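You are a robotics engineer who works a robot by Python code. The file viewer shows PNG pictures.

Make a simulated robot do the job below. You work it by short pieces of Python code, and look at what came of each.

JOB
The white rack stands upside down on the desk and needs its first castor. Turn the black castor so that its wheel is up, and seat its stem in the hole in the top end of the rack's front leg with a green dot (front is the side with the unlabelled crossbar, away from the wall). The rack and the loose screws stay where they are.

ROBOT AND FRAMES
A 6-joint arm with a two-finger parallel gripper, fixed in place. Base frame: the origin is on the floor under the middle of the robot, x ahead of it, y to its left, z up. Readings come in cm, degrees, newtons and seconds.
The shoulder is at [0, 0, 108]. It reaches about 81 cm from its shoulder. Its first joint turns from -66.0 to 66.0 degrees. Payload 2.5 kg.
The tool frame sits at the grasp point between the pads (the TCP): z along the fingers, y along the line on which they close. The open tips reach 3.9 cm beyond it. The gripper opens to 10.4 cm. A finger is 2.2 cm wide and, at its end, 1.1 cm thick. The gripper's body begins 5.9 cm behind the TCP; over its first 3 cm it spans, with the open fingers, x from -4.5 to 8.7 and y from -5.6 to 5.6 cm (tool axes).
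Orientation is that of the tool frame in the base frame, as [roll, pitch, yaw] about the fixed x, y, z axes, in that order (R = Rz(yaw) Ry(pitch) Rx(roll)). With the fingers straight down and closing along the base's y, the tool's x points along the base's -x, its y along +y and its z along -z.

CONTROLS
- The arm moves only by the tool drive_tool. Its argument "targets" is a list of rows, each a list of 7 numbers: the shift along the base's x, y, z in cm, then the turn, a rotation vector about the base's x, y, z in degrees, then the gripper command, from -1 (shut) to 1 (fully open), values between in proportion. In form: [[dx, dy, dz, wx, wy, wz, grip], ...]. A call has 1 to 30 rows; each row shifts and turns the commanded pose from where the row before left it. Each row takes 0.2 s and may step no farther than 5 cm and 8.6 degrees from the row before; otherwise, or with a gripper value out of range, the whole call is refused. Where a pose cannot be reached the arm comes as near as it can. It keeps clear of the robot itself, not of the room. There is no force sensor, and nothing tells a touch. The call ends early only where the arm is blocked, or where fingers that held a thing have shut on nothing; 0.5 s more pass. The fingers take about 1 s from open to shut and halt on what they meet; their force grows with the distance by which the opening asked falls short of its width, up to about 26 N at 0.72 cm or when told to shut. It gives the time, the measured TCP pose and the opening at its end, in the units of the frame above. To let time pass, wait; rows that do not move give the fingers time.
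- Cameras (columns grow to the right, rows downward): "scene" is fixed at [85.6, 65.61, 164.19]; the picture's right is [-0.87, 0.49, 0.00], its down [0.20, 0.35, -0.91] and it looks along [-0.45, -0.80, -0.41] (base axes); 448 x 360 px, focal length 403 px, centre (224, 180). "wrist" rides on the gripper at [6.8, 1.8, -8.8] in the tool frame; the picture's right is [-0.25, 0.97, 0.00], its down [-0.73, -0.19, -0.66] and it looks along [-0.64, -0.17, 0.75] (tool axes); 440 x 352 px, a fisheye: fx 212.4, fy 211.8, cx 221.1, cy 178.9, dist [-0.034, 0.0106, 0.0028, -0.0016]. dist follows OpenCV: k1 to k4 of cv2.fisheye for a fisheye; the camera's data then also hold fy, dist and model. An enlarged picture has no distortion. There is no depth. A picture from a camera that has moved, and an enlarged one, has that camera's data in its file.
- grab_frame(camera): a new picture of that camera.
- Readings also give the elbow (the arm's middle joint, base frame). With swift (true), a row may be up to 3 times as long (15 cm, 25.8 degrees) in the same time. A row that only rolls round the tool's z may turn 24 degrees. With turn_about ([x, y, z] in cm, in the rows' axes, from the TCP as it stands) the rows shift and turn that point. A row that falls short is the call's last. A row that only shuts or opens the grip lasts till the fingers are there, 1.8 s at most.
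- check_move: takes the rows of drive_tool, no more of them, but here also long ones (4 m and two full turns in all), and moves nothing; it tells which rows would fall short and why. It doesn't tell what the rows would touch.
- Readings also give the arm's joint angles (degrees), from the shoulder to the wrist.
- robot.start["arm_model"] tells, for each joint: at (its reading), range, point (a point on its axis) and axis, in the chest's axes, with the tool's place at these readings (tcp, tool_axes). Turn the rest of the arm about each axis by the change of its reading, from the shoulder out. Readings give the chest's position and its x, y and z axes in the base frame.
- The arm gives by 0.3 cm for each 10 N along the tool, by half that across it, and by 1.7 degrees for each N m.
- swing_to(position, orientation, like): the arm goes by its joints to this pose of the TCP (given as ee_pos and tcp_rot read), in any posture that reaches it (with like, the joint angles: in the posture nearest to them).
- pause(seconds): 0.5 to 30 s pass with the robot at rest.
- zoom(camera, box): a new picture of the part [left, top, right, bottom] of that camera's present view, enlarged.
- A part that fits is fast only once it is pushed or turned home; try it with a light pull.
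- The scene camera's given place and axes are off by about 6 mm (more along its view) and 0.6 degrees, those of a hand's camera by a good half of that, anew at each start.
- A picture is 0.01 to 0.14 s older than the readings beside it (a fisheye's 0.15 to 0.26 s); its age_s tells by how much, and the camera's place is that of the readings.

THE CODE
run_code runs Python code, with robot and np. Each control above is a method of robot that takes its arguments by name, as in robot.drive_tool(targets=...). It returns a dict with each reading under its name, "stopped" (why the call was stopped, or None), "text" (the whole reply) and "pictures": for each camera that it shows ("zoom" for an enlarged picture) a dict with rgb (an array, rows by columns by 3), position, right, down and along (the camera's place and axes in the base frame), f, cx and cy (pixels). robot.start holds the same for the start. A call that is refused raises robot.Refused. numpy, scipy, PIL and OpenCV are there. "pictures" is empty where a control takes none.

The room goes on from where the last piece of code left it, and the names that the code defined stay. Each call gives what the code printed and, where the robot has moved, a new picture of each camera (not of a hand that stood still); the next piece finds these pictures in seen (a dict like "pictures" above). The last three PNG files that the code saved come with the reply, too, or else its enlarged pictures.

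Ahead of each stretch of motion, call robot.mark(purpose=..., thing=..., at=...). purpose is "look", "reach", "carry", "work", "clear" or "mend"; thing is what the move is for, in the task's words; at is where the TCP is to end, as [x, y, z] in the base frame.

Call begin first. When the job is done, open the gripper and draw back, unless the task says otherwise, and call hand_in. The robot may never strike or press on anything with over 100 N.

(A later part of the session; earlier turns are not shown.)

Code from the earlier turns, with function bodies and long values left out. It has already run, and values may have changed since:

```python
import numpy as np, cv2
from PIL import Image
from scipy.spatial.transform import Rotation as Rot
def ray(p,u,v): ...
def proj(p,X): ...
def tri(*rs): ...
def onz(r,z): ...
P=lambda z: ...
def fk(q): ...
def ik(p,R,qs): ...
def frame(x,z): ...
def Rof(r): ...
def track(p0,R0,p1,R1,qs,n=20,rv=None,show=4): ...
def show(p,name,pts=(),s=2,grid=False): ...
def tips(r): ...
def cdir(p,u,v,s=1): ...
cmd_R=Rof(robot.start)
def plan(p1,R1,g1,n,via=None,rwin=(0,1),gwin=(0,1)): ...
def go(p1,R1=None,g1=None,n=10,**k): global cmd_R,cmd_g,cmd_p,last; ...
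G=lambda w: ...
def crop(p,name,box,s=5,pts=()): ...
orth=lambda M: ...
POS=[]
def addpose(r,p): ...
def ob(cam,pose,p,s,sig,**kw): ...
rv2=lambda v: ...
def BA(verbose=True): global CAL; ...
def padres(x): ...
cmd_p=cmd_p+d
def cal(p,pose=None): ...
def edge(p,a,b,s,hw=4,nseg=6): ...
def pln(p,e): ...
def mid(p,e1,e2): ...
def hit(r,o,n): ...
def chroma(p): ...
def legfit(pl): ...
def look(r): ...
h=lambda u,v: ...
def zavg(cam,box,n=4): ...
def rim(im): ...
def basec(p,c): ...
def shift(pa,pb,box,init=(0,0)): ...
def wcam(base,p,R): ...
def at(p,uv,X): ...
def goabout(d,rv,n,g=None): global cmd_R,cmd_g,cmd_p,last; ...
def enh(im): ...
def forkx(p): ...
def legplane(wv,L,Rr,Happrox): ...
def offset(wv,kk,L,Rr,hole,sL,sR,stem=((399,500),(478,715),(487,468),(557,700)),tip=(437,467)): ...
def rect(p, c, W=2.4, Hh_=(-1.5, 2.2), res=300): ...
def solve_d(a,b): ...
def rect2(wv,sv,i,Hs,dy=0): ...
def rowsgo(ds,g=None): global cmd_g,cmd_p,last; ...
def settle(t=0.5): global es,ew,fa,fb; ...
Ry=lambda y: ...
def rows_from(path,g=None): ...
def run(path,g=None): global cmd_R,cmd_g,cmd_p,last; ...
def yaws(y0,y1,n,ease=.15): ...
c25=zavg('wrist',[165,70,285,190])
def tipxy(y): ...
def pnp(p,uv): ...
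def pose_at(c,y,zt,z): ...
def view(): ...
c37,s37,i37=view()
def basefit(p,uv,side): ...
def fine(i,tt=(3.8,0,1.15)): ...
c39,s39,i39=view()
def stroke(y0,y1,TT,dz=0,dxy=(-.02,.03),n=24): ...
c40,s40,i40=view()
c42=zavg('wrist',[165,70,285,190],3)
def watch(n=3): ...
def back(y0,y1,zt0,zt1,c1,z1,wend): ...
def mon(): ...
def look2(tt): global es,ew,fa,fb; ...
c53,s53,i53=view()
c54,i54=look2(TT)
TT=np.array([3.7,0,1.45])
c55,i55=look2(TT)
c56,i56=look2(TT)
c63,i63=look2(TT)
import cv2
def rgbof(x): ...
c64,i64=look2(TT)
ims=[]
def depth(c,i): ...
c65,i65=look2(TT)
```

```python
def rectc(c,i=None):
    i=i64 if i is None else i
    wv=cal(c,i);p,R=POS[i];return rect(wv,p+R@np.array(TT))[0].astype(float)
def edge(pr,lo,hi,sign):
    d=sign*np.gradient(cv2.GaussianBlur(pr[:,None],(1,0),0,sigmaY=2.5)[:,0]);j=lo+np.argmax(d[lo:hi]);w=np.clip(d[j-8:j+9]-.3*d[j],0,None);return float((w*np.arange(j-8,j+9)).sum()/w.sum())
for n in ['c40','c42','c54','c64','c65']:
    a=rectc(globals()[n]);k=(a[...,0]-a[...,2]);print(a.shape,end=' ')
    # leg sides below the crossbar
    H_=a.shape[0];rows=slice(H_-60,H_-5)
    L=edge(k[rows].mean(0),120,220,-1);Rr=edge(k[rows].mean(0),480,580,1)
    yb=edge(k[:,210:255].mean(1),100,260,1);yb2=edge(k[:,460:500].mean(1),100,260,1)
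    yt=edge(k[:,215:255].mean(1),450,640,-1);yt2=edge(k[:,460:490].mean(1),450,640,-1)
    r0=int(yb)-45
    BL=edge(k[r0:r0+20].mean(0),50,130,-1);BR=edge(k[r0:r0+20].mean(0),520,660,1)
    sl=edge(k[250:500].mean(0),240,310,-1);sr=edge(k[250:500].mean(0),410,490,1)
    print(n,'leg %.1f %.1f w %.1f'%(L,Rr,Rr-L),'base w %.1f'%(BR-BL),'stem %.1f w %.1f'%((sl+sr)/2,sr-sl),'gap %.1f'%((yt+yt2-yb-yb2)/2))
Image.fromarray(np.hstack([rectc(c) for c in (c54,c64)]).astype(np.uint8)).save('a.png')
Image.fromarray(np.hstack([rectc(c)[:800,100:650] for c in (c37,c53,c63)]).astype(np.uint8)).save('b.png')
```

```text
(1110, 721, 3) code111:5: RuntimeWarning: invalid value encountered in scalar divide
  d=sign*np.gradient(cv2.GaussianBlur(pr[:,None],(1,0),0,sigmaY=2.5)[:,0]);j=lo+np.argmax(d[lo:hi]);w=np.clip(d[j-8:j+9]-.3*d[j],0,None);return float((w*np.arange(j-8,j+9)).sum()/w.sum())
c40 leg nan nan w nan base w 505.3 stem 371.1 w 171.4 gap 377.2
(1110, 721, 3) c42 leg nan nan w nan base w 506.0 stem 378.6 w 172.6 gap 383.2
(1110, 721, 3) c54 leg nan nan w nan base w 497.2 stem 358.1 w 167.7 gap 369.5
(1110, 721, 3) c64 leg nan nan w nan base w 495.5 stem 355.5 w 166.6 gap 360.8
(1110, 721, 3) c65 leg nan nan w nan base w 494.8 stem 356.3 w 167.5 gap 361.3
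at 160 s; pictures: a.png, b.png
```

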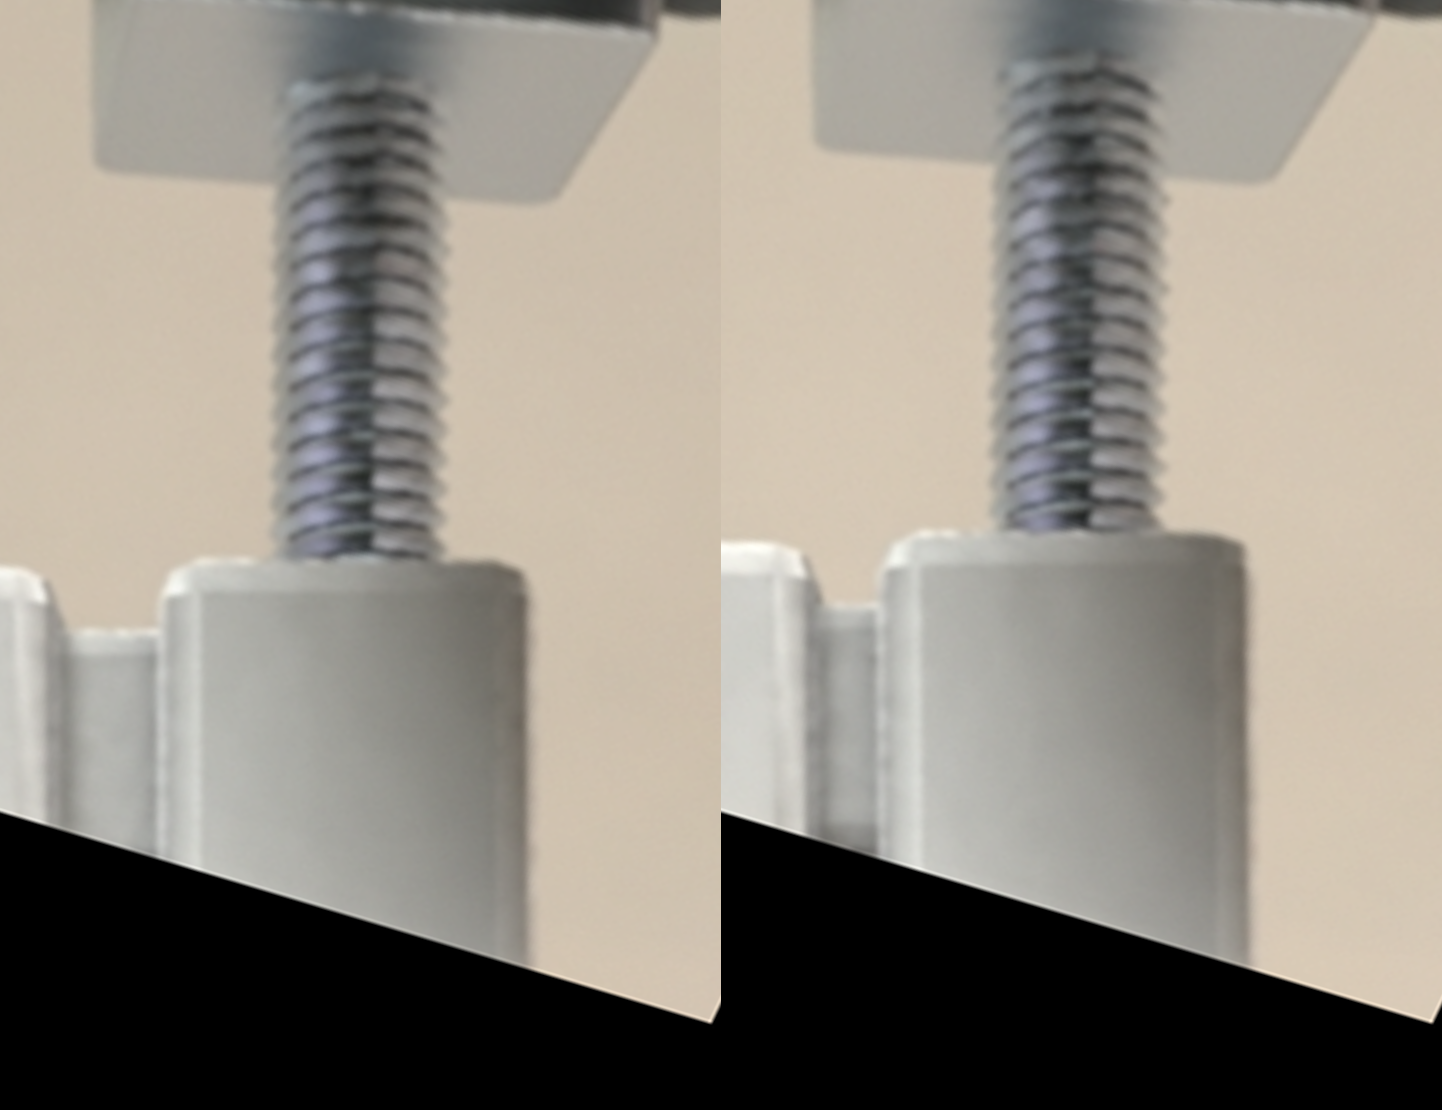

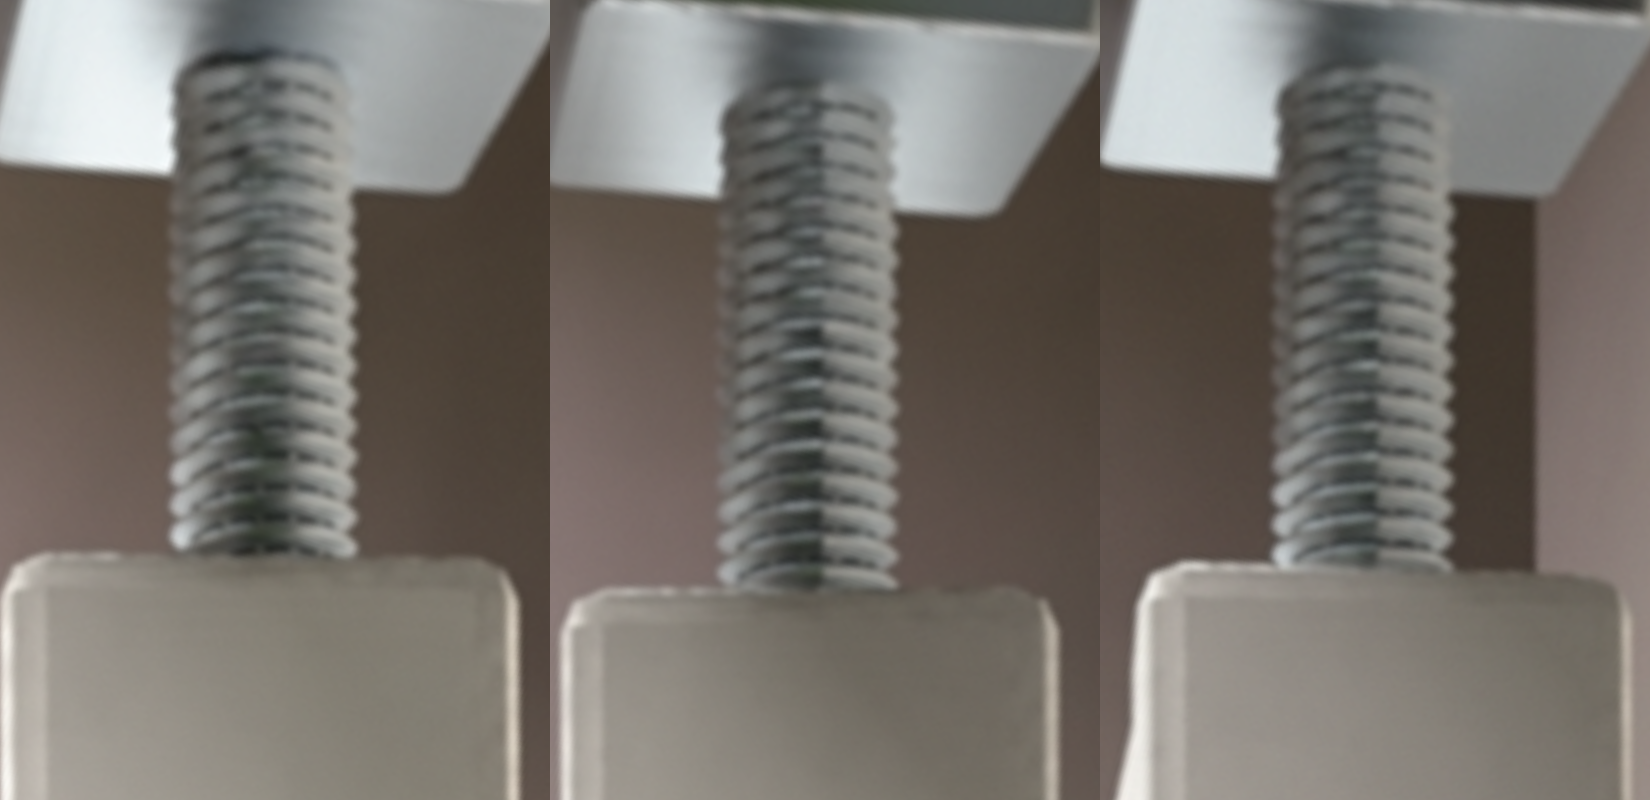

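```python
PV=np.array([3.46,0,1.45]);T0=cmd_p+cmd_R@PV;R0=cmd_R.copy()
def tilt(az,deg):
    a=np.radians(az);return Rot.from_rotvec(np.radians(deg)*np.array([-np.sin(a),np.cos(a),0])).as_matrix()
dv=np.array([np.cos(np.radians(80)),np.sin(np.radians(80)),0])
path=[]
for s in (.15,.35,.6,.82,1):
    R=tilt(80,10*s)@R0;path.append((T0+.07*s*dv-R@PV,R))
print(robot.check_move(targets=rows_from(path,None))['text'])
robot.mark(purpose='work',thing='black castor (ease stem into hole)',at=[float(v) for v in path[-1][0]])
run(path)
c66,i66=look2(TT)
```

```text
every row is in reach
None 161.7 [65.83, 8.79, 130.49] 1.71 [-23.8, 50.7, 0.0, 41.6, 103.8, -75.2, -72.4] cmd tip [ 67.145   6.966 126.467]
err tool [-0.184 -0.074  0.071] [-0.033 -0.242  0.096] [ 0.041 -0.547 -0.018]
pose 65 [ 65.849   8.692 130.422] [65.82, 8.8, 130.48] [-0.133  0.112  0.085]
e wrist [-0.741 -0.671  0.   ] e scene [-0.953  0.302  0.   ]
at 162 s; pictures: scene, wrist, c.png, a.png
```

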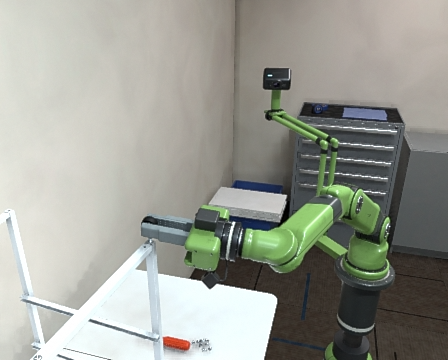

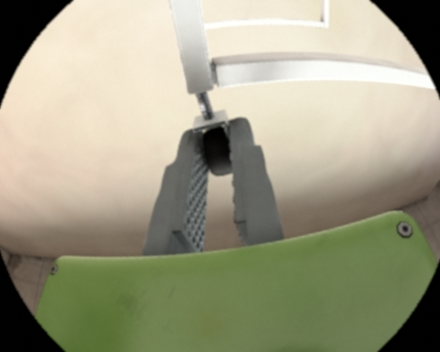

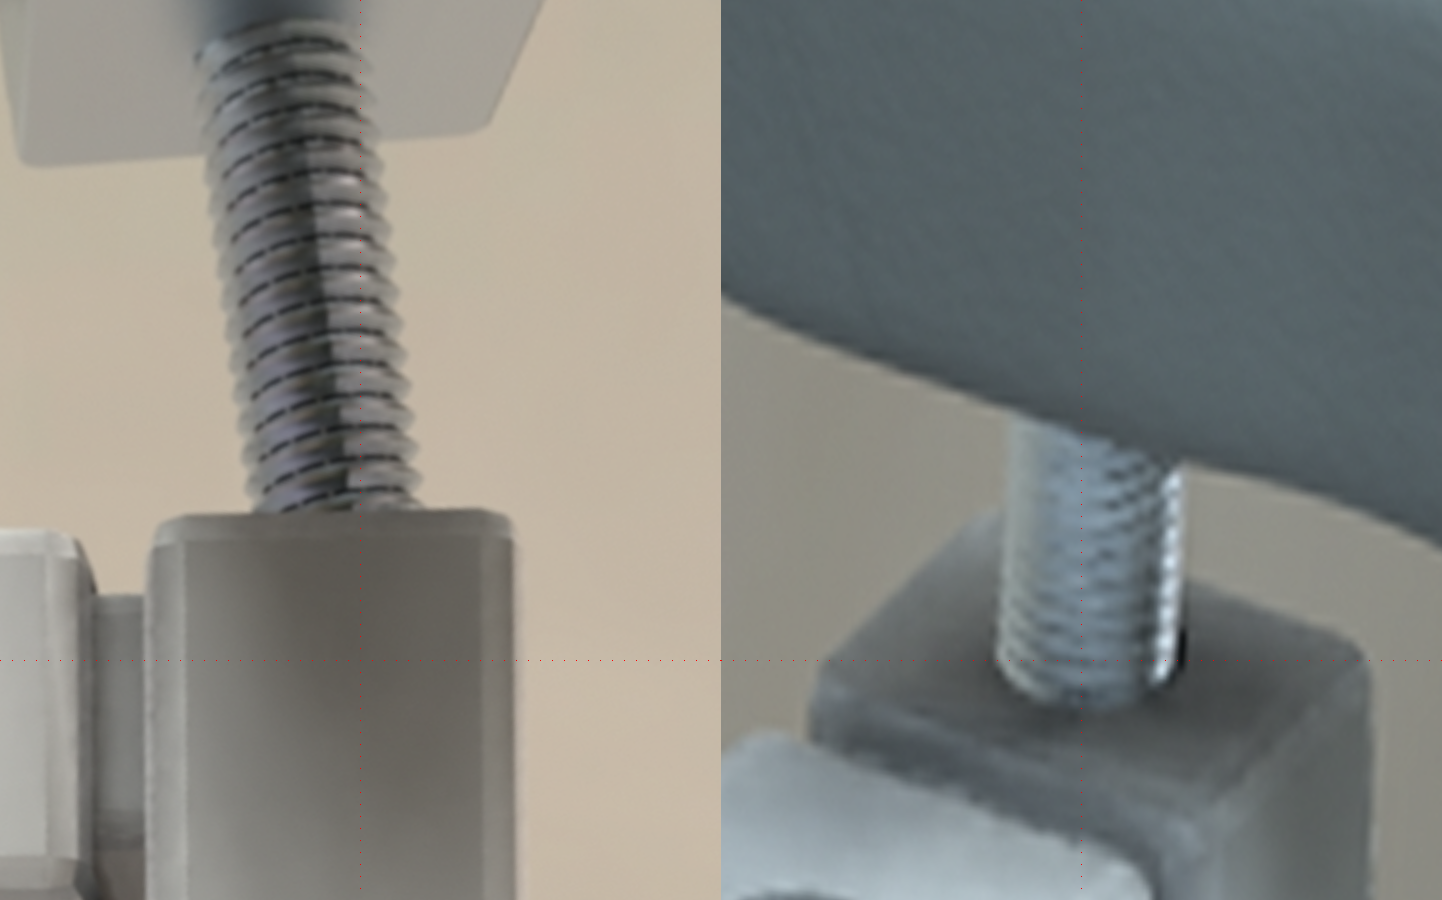

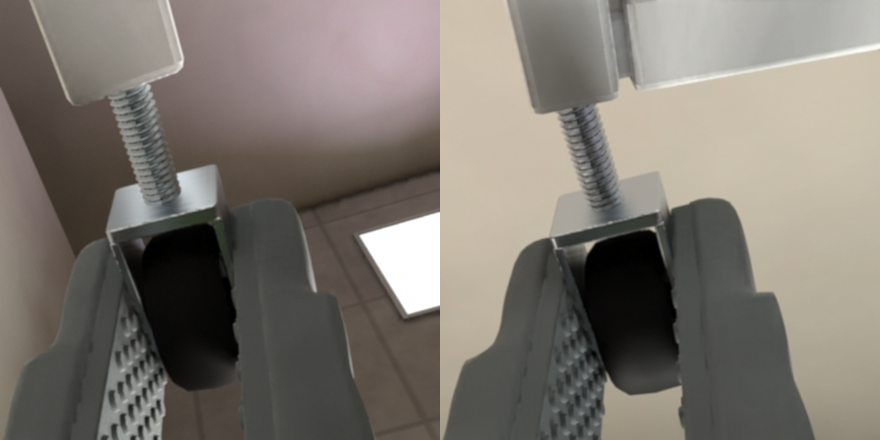

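```python
def legpos(c,i,col,row,width):
    wv=cal(c,i);p,R=POS[i];T=p+R@np.array(TT);_,xs,zs,e=rect(wv,T)
    X=T+e*(col-360)/300+np.array([0,0,(660-row)/300]);o=np.array(wv['position']);pv=p+R@PV
    D=np.linalg.norm((T-o)[:2])
    print('D',D,'cam z rel',(o-pv)[2],'view az',np.degrees(np.arctan2(*(T-o)[1::-1])))
    for b in (-.05,0,.05):
        s=((pv-o)@u2_-b+.77)/((X-o)@u2_);Q=o+s*(X-o)
        print('  b',b,'a %.3f'%((pv-Q)@u1_),'leg top above PV %.3f'%(Q-pv)[2],'width %.3f'%(width/300*s))
u1_=np.array([np.cos(np.radians(40.3)),np.sin(np.radians(40.3)),0]);u2_=np.array([-u1_[1],u1_[0],0])
for c,i in ((c54,i64),(c64,i64),(c65,i65),(c66,i66)):
    a=rectc(c,i);k=a[...,0]-a[...,2];g=a.mean(2)
    yt=(edge(k[:,200:240].mean(1),450,640,-1)+edge(k[:,450:480].mean(1),450,640,-1))/2
    r0=int(yt)+42
    L=edge(k[r0:r0+25].mean(0),120,200,-1);Rr=edge(k[r0:r0+25].mean(0),480,580,1)
    print(yt,L,Rr);legpos(c,i,(L+Rr)/2,yt,Rr-L)
```

```text
560.436343174057 158.62271545319507 528.9116423591147
D 9.842628970067448 cam z rel -2.551859932041566 view az -50.00963573085676
  b -0.05 a -0.054 leg top above PV -0.129 width 1.131
  b 0 a -0.054 leg top above PV -0.115 width 1.138
  b 0.05 a -0.054 leg top above PV -0.102 width 1.144
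532.1198032885106 156.09313944228964 527.0653549630339
D 9.842628970067448 cam z rel -2.551859932041566 view az -50.00963573085676
  b -0.05 a -0.061 leg top above PV -0.042 width 1.133
  b 0 a -0.061 leg top above PV -0.028 width 1.140
  b 0.05 a -0.061 leg top above PV -0.014 width 1.146
532.3864011988271 157.80954605223496 527.6358015155713
D 9.842590017963712 cam z rel -2.5520257351563345 view az -50.060568635289705
  b -0.05 a -0.058 leg top above PV -0.043 width 1.130
  b 0 a -0.058 leg top above PV -0.029 width 1.136
  b 0.05 a -0.058 leg top above PV -0.015 width 1.142
512.0569476203184 146.52990224307544 519.6093293296668
D 9.512236912456732 cam z rel -3.662358823191127 view az -47.83926620258815
  b -0.05 a -0.022 leg top above PV -0.092 width 1.133
  b 0 a -0.024 leg top above PV -0.071 width 1.139
  b 0.05 a -0.026 leg top above PV -0.051 width 1.146
at 162 s; pictures: none, as the robot has not moved
```

```python
path=[]
for dg,s in ((12,.3),(15,.7),(17,1)):
    R=tilt(80,dg)@R0;path.append((T0+(.07+.05*s)*dv+[0,0,.06*s]-R@PV,R))
robot.mark(purpose='work',thing='black castor (ease stem into hole)',at=[float(v) for v in path[-1][0]])
run(path)
c67,i67=look2(TT)
def meas(c,i):
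    a=rectc(c,i);k=a[...,0]-a[...,2]
    yt=(edge(k[:,190:220].mean(1),400,640,-1)+edge(k[:,440:470].mean(1),400,640,-1))/2
    r0=int(yt)+42
    L=edge(k[r0:r0+25].mean(0),110,200,-1);Rr=edge(k[r0:r0+25].mean(0),470,580,1)
    print(yt,L,Rr);legpos(c,i,(L+Rr)/2,yt,Rr-L)
meas(c67,i67)
```

```text
None 163.0 [65.86, 9.18, 130.29] 1.71 [-24.0, 51.1, 0.0, 43.3, 99.5, -75.8, -74.2] cmd tip [ 67.143   6.952 126.57 ]
err tool [-0.084 -0.135  0.062] [-0.08  -0.24   0.092] [ 0.226 -0.151  0.089]
pose 66 [ 65.778   9.239 130.181] [65.86, 9.18, 130.29] [0.016 0.002 0.115]
e wrist [-0.716 -0.699  0.   ] e scene [-0.953  0.302  0.   ]
502.4434459941299 139.27741301181814 503.3452399833587
D 9.271624264915193 cam z rel -4.26177246041749 view az -45.692950138578055
  b -0.05 a -0.003 leg top above PV -0.127 width 1.101
  b 0 a -0.007 leg top above PV -0.102 width 1.108
  b 0.05 a -0.011 leg top above PV -0.077 width 1.114
at 163 s; pictures: scene, wrist, c.png, a.png
```

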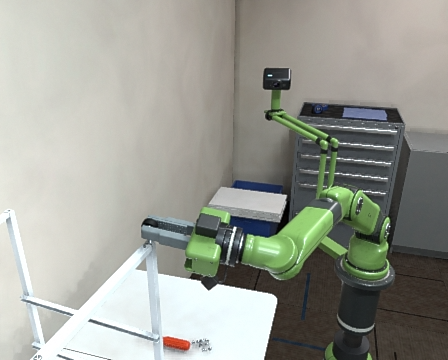

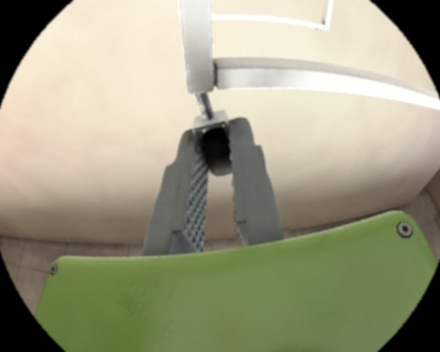

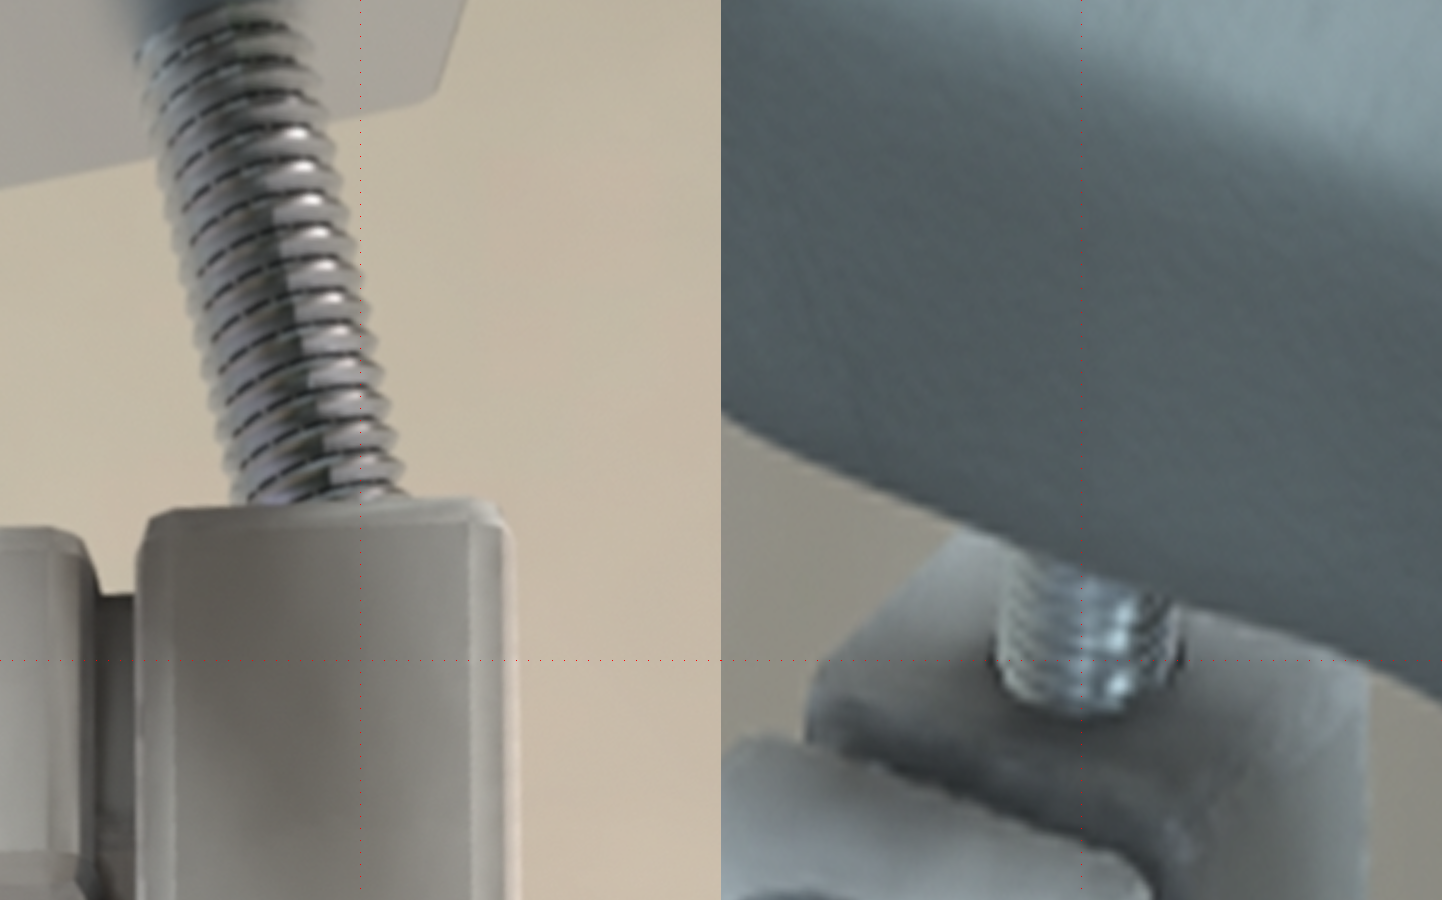

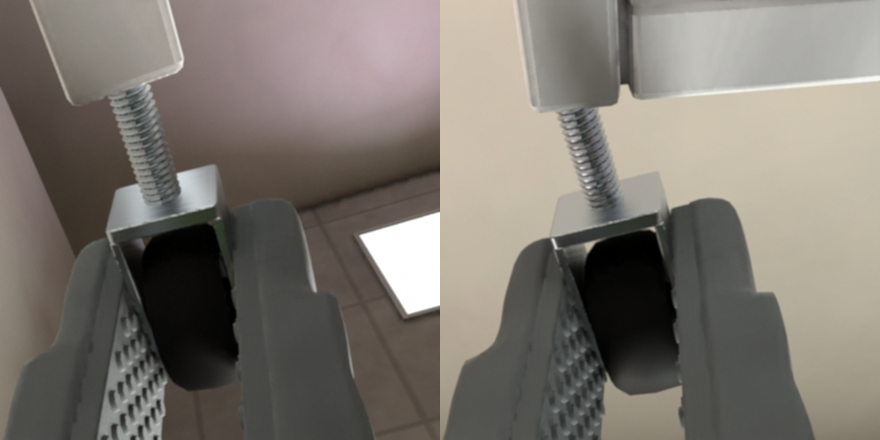

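```python
ims=[]
for n in ['c35','c36','c51','c52','c46','c64']:
    a=rectc(globals()[n])[100:800,60:620].astype(np.uint8).copy();cv2.putText(a,n,(5,25),0,.8,(255,0,0),2);ims.append(a)
Image.fromarray(np.vstack([np.hstack(ims[:3]),np.hstack(ims[3:])])).save('a.png')
ims=[]
for n,(x,y) in (('s36',(190,267)),('s37',(191,266)),('s46',(212,248)),('s53',(210,251))):
    im=cv2.resize(globals()[n]['rgb'][y-50:y+30,x-35:x+40],None,fx=8,fy=8,interpolation=cv2.INTER_CUBIC);cv2.putText(im,n,(5,25),0,.8,(255,0,0),2);ims.append(im)
Image.fromarray(np.vstack([np.hstack(ims[:2]),np.hstack(ims[2:])])).save('b.png')
```

```text
at 163 s; pictures: a.png, b.png
```

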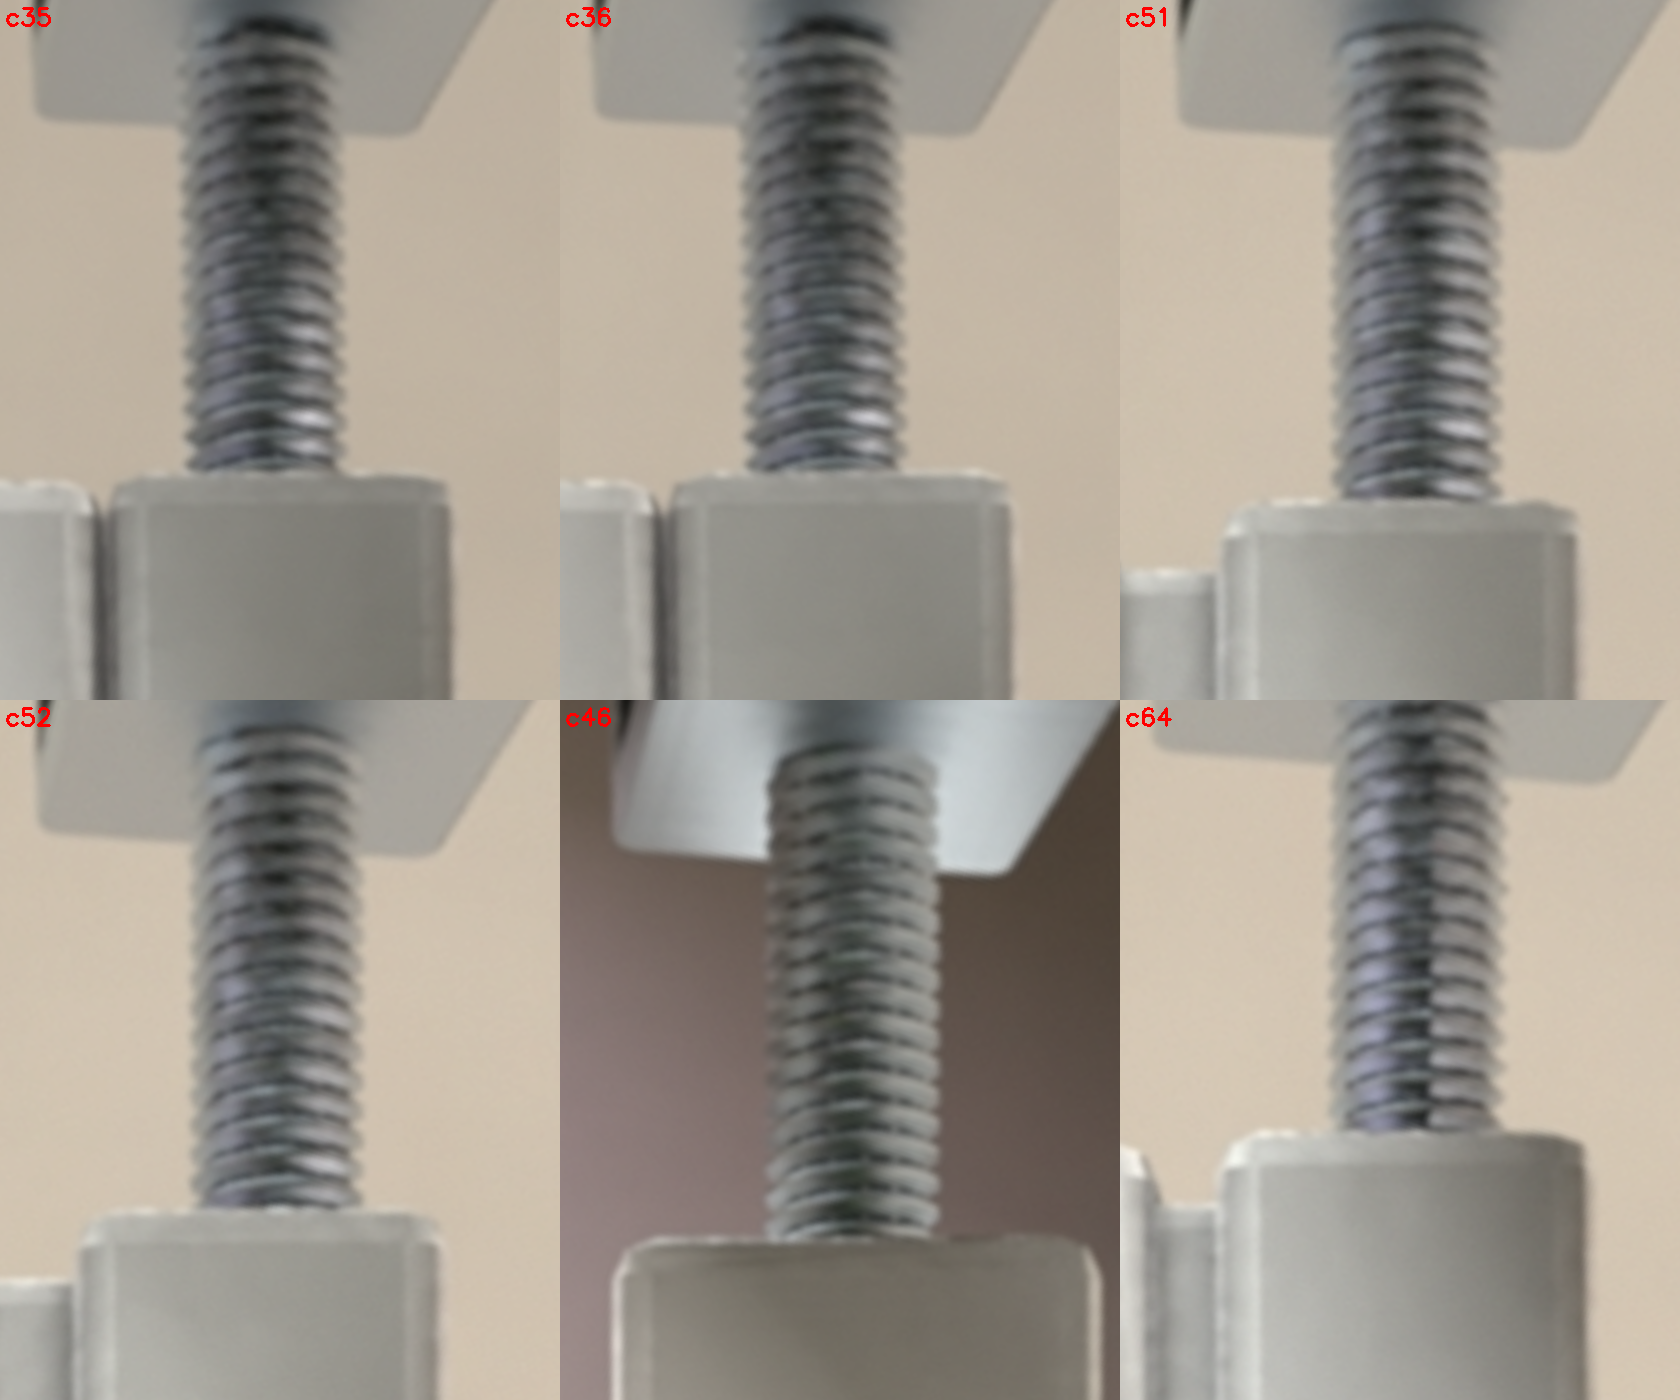

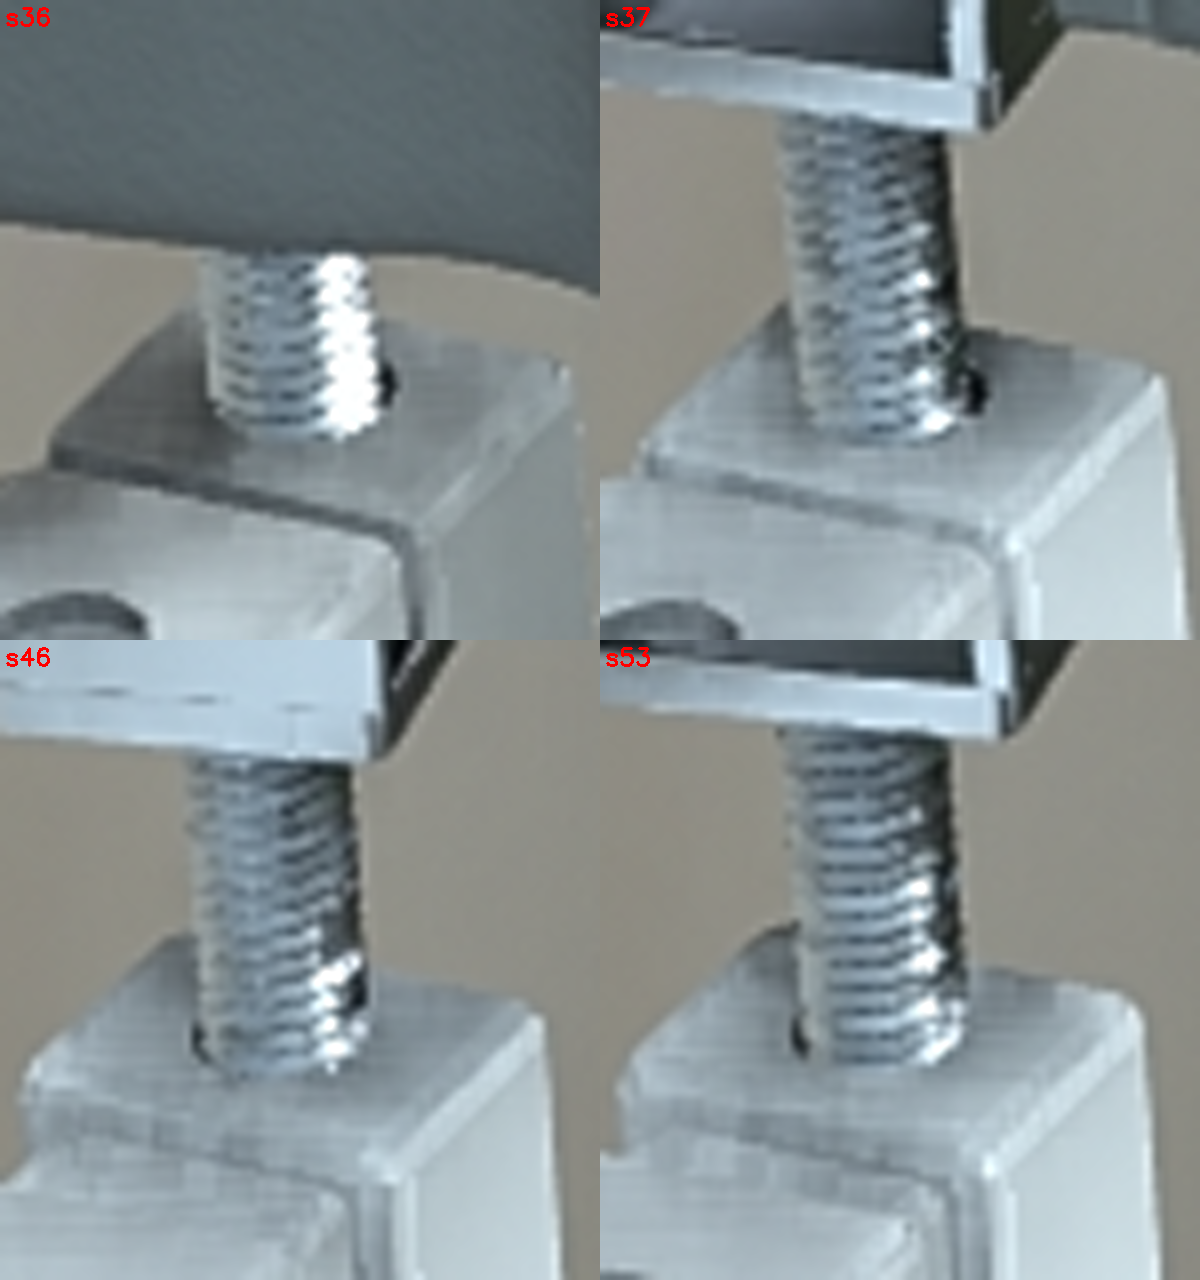

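```python
ims=[]
for n in ['c39','c40','c','c42','c55','c56']:
    a=rectc(globals()[n])[0:800,60:620].astype(np.uint8).copy();cv2.putText(a,n,(5,25),0,.8,(255,0,0),2);ims.append(a)
Image.fromarray(np.vstack([np.hstack(ims[:3]),np.hstack(ims[3:])])).save('a.png')
for i in range(36,56):
    p,R=POS[i];print(i,np.round(p,2),np.round(p+R@np.array(TT),2),'yaw %.1f pitch %.2f roll %.2f'%(np.degrees(np.arctan2(R[1,2],R[0,2])),np.degrees(np.arcsin(R[2,2])),np.degrees(np.arcsin(R[2,1]))))
```

```text
36 [ 65.87   6.46 130.73] [ 66.88   7.53 127.04] yaw 47.4 pitch 0.41 roll -0.23
37 [ 65.72   7.91 130.7 ] [ 66.85   7.01 127.  ] yaw -38.0 pitch -0.03 roll -0.16
38 [ 65.77   7.95 130.77] [ 66.91   7.06 127.06] yaw -37.9 pitch -0.15 roll 0.02
39 [ 65.82   7.89 130.86] [ 66.97   7.01 127.16] yaw -37.8 pitch -0.07 roll 0.16
40 [ 65.78   7.87 130.95] [ 66.92   6.99 127.25] yaw -37.8 pitch -0.05 roll 0.05
41 [ 65.71   7.9  130.88] [ 66.86   7.02 127.18] yaw -37.8 pitch -0.03 roll 0.12
42 [ 65.8    7.93 130.8 ] [ 66.94   7.04 127.1 ] yaw -37.9 pitch -0.04 roll 0.07
43 [ 65.59   5.88 130.77] [ 66.49   7.02 127.07] yaw 52.1 pitch -0.01 roll -0.18
44 [ 65.17   7.24 130.77] [ 66.63   7.24 127.07] yaw 0.3 pitch 0.15 roll -0.09
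45 [ 65.37   8.33 130.7 ] [ 66.52   7.4  127.01] yaw -39.0 pitch 0.43 roll 0.05
46 [ 65.37   8.35 130.75] [ 66.52   7.41 127.07] yaw -38.9 pitch 0.53 roll -0.14
47 [ 65.38   8.38 130.67] [ 66.52   7.45 126.98] yaw -39.0 pitch 0.27 roll -0.14
48 [ 65.44   8.08 130.73] [ 66.56   7.17 127.03] yaw -39.0 pitch -0.02 roll -0.03
49 [ 65.83   6.15 130.75] [ 66.75   7.27 127.05] yaw 51.0 pitch -0.02 roll -0.14
50 [ 65.64   8.08 130.64] [ 66.75   7.12 126.95] yaw -40.3 pitch 0.26 roll -0.12
51 [ 65.66   6.14 130.58] [ 66.72   7.18 126.89] yaw 44.9 pitch 0.47 roll -0.09
52 [ 65.79   6.07 130.82] [ 66.84   7.1  127.12] yaw 44.8 pitch 0.21 roll -0.13
53 [ 65.8    6.09 130.81] [ 66.84   7.11 127.11] yaw 44.9 pitch 0.16 roll -0.13
54 [ 65.84   6.17 130.77] [ 66.89   7.2  127.08] yaw 44.9 pitch 0.24 roll -0.17
55 [ 65.72   6.17 130.66] [ 66.77   7.19 126.96] yaw 44.8 pitch 0.23 roll -0.18
at 163 s; pictures: a.png
```

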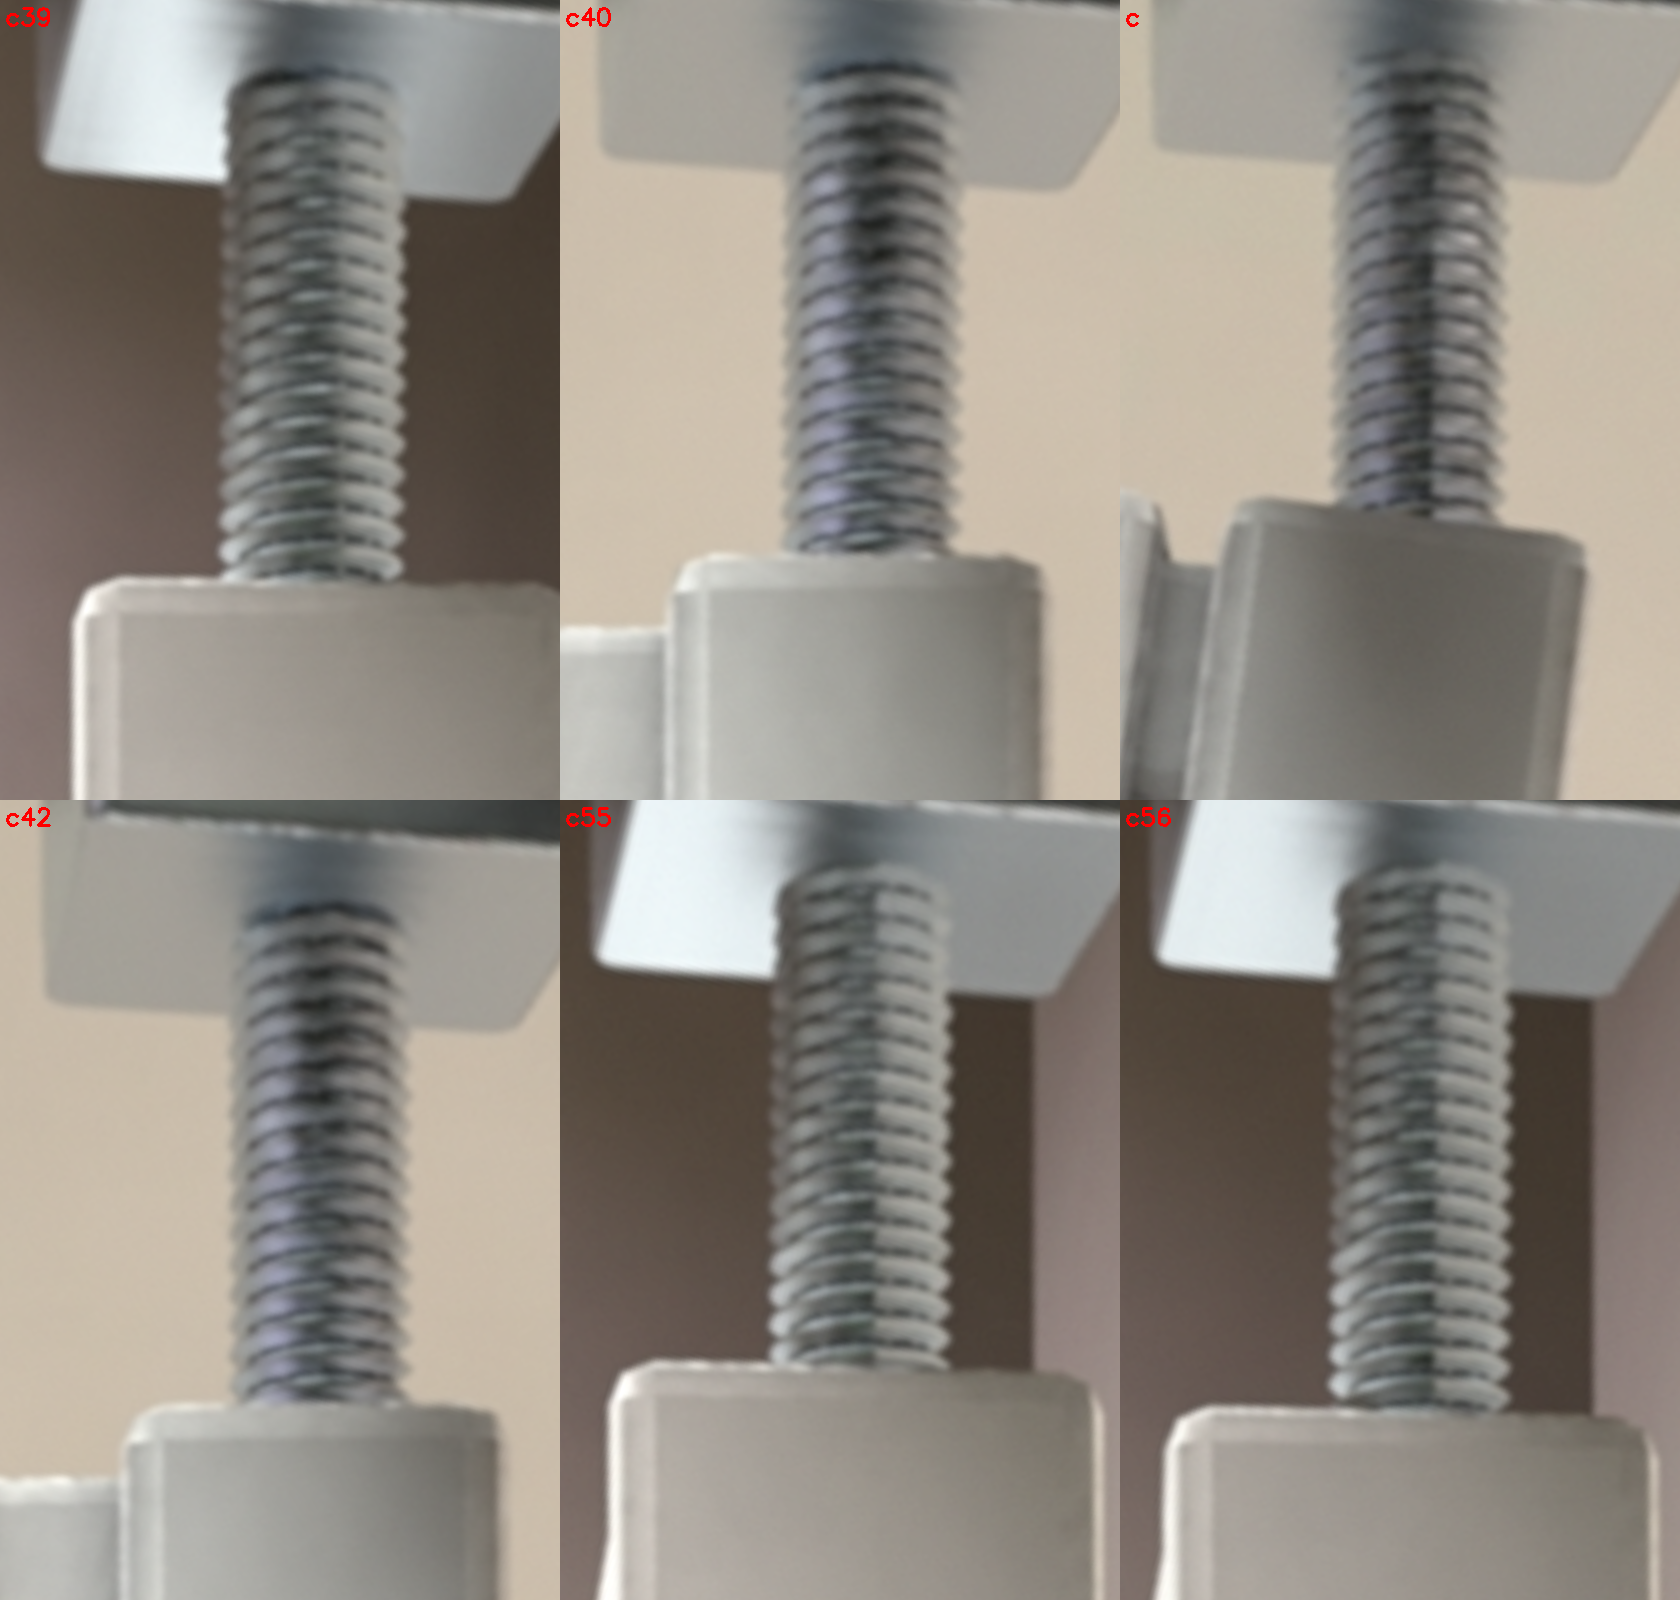

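```python
def ray(c,i,col,row):
    wv=cal(c,i);p,R=POS[i];T=p+R@np.array(TT);_,xs,zs,e=rect(wv,T)
    return np.array(wv['position']),T+e*(col-360)/300+np.array([0,0,(660-row)/300])-wv['position'],p+R@PV,R
for nm,c_,i_,lg,bs,n_,h in (('before',c63,i63,(381,567),(360,180.5),-u1_,.57-.035-.055),('after',c64,i64,(342,532),(360,169),u2_,.77-.035+.044)):
    o,d,pv,R=ray(c_,i_,*lg);Q=o+d*((pv-o)@n_+h)/(d@n_)
    o,d,pv,R=ray(c_,i_,*bs);B=o+d*((pv-o)@R[:,2]+.68)/(d@R[:,2])
    print(nm,'leg top',(Q-pv)[2].round(3),'base',(B-pv)[2].round(3),'free stem',(B-Q)[2].round(3))
a=rectc(c25);Image.fromarray(np.hstack([a[:900],rectc(c56)[:900]]).astype(np.uint8)).save('a.png')
show(zavg('scene',[20,335,55,360],4),'b.png')
show(zavg('scene',[0,200,25,220],4),'c.png')
```

```text
before leg top -0.056 base 1.629 free stem 1.685
after leg top -0.03 base 1.67 free stem 1.7
at 163 s; pictures: a.png, b.png, c.png
```

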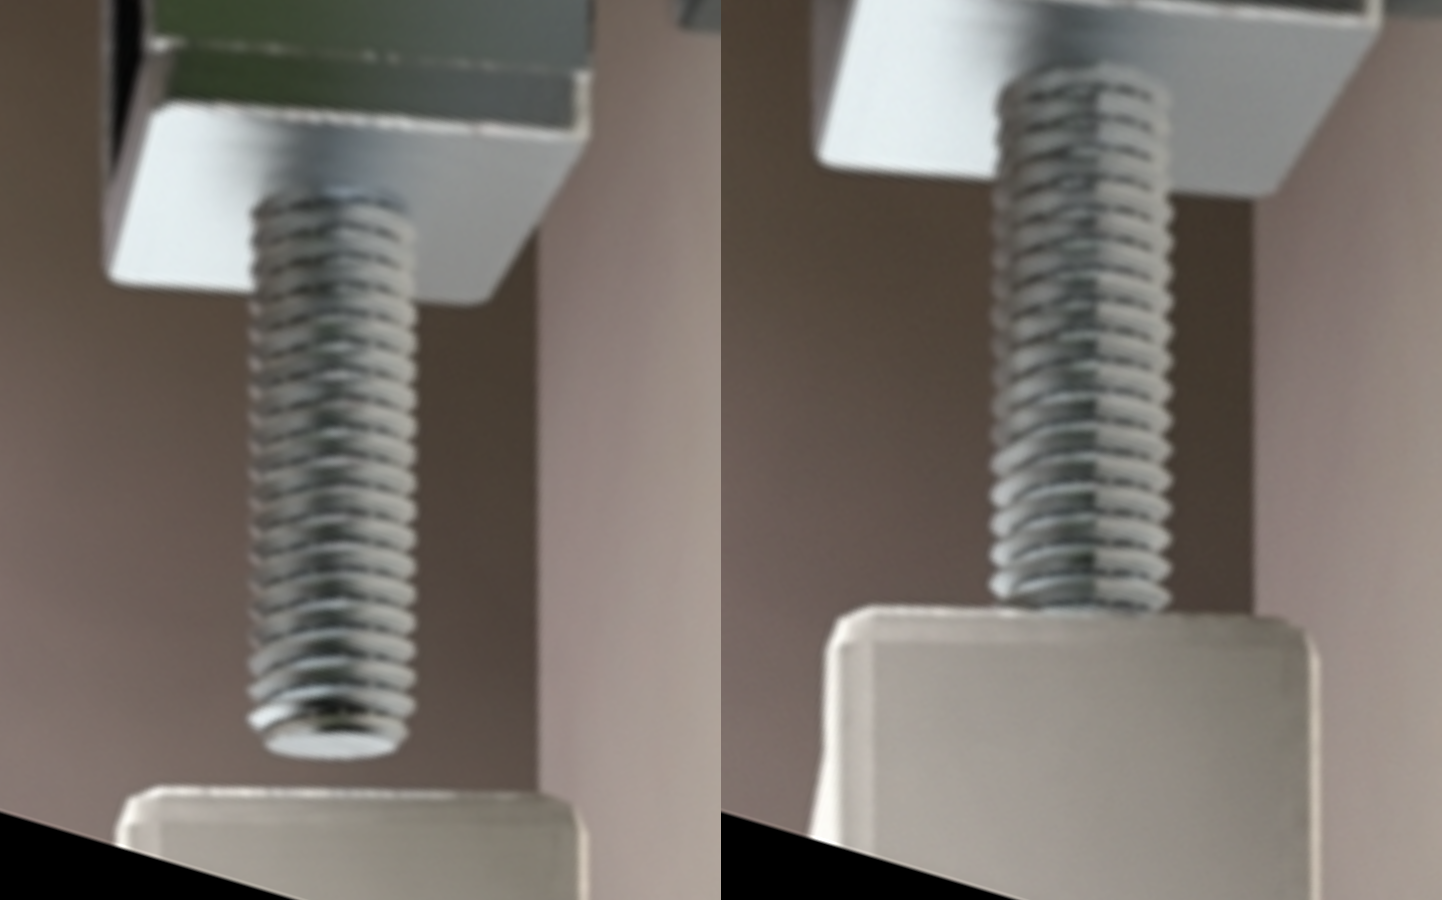

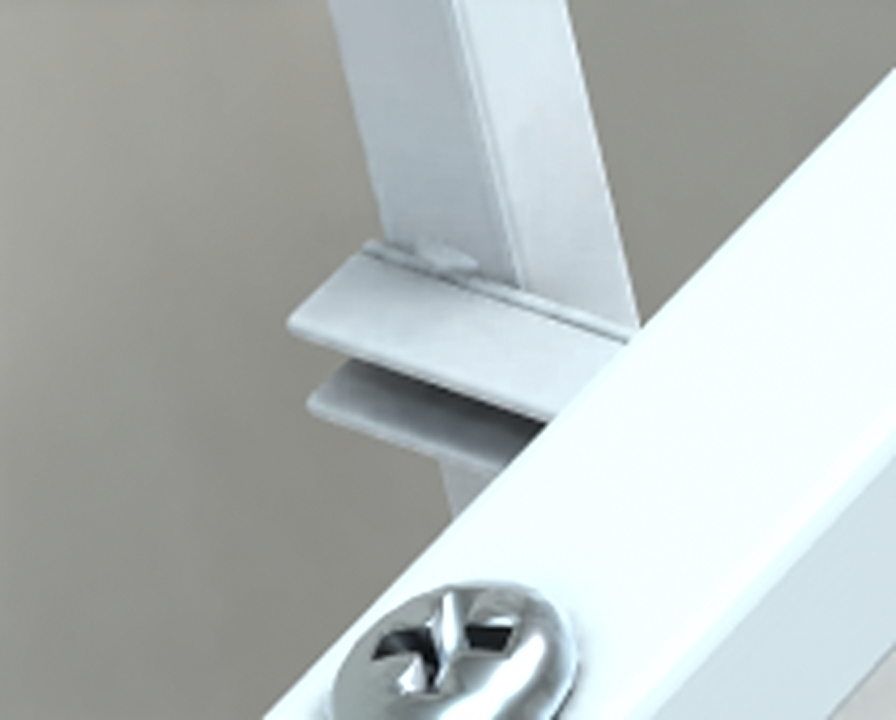

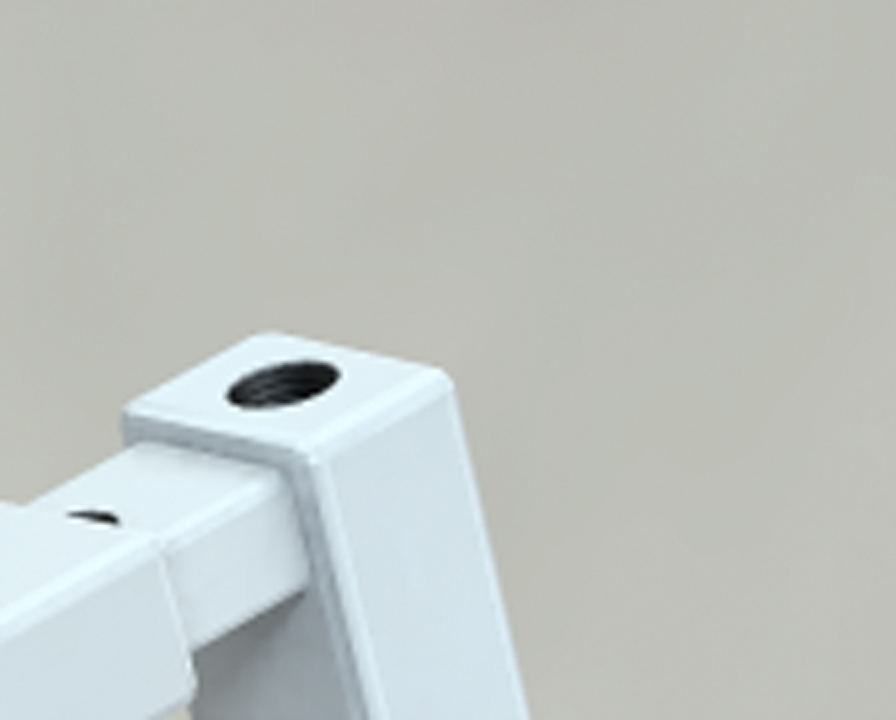

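```python
path=[]
for dg,lat,z in ((14.5,.115,.07),(10.5,.105,.09),(6,.095,.11),(2.3,.085,.14),(0,.08,.17)):
    R=tilt(80,dg)@R0;path.append((T0+lat*dv+[0,0,z]-R@PV,R))
robot.mark(purpose='work',thing='black castor (set it plumb in the hole)',at=[float(v) for v in path[-1][0]])
run(path)
c68,i68=look2(TT);depth(c68,i68);meas(c68,i68)
```

```text
None 164.9 [65.61, 8.21, 130.65] 1.71 [-23.5, 50.9, 0.0, 36.9, 111.7, -74.8, -71.3] cmd tip [ 67.164   7.073 126.59 ]
err tool [-0.01  -0.128 -0.031] [ 0.136 -0.123  0.087] [-0.1   -0.279  0.111]
pose 67 [ 65.748   8.166 130.531] [65.6, 8.2, 130.65] [-0.094 -0.119  0.115]
e wrist [-0.767 -0.642  0.   ] e scene [-0.953  0.302  0.   ]
[(160, 535, 375), (180, 532, 352)] 363.5
535.4095667940747 160.9528050603638 528.7760915605058
D 9.844011037478921 cam z rel -2.5459682833035373 view az -50.04082658074247
  b -0.05 a -0.052 leg top above PV -0.052 width 1.124
  b 0 a -0.051 leg top above PV -0.038 width 1.130
  b 0.05 a -0.051 leg top above PV -0.024 width 1.136
at 165 s; pictures: scene, wrist, c.png, a.png
```

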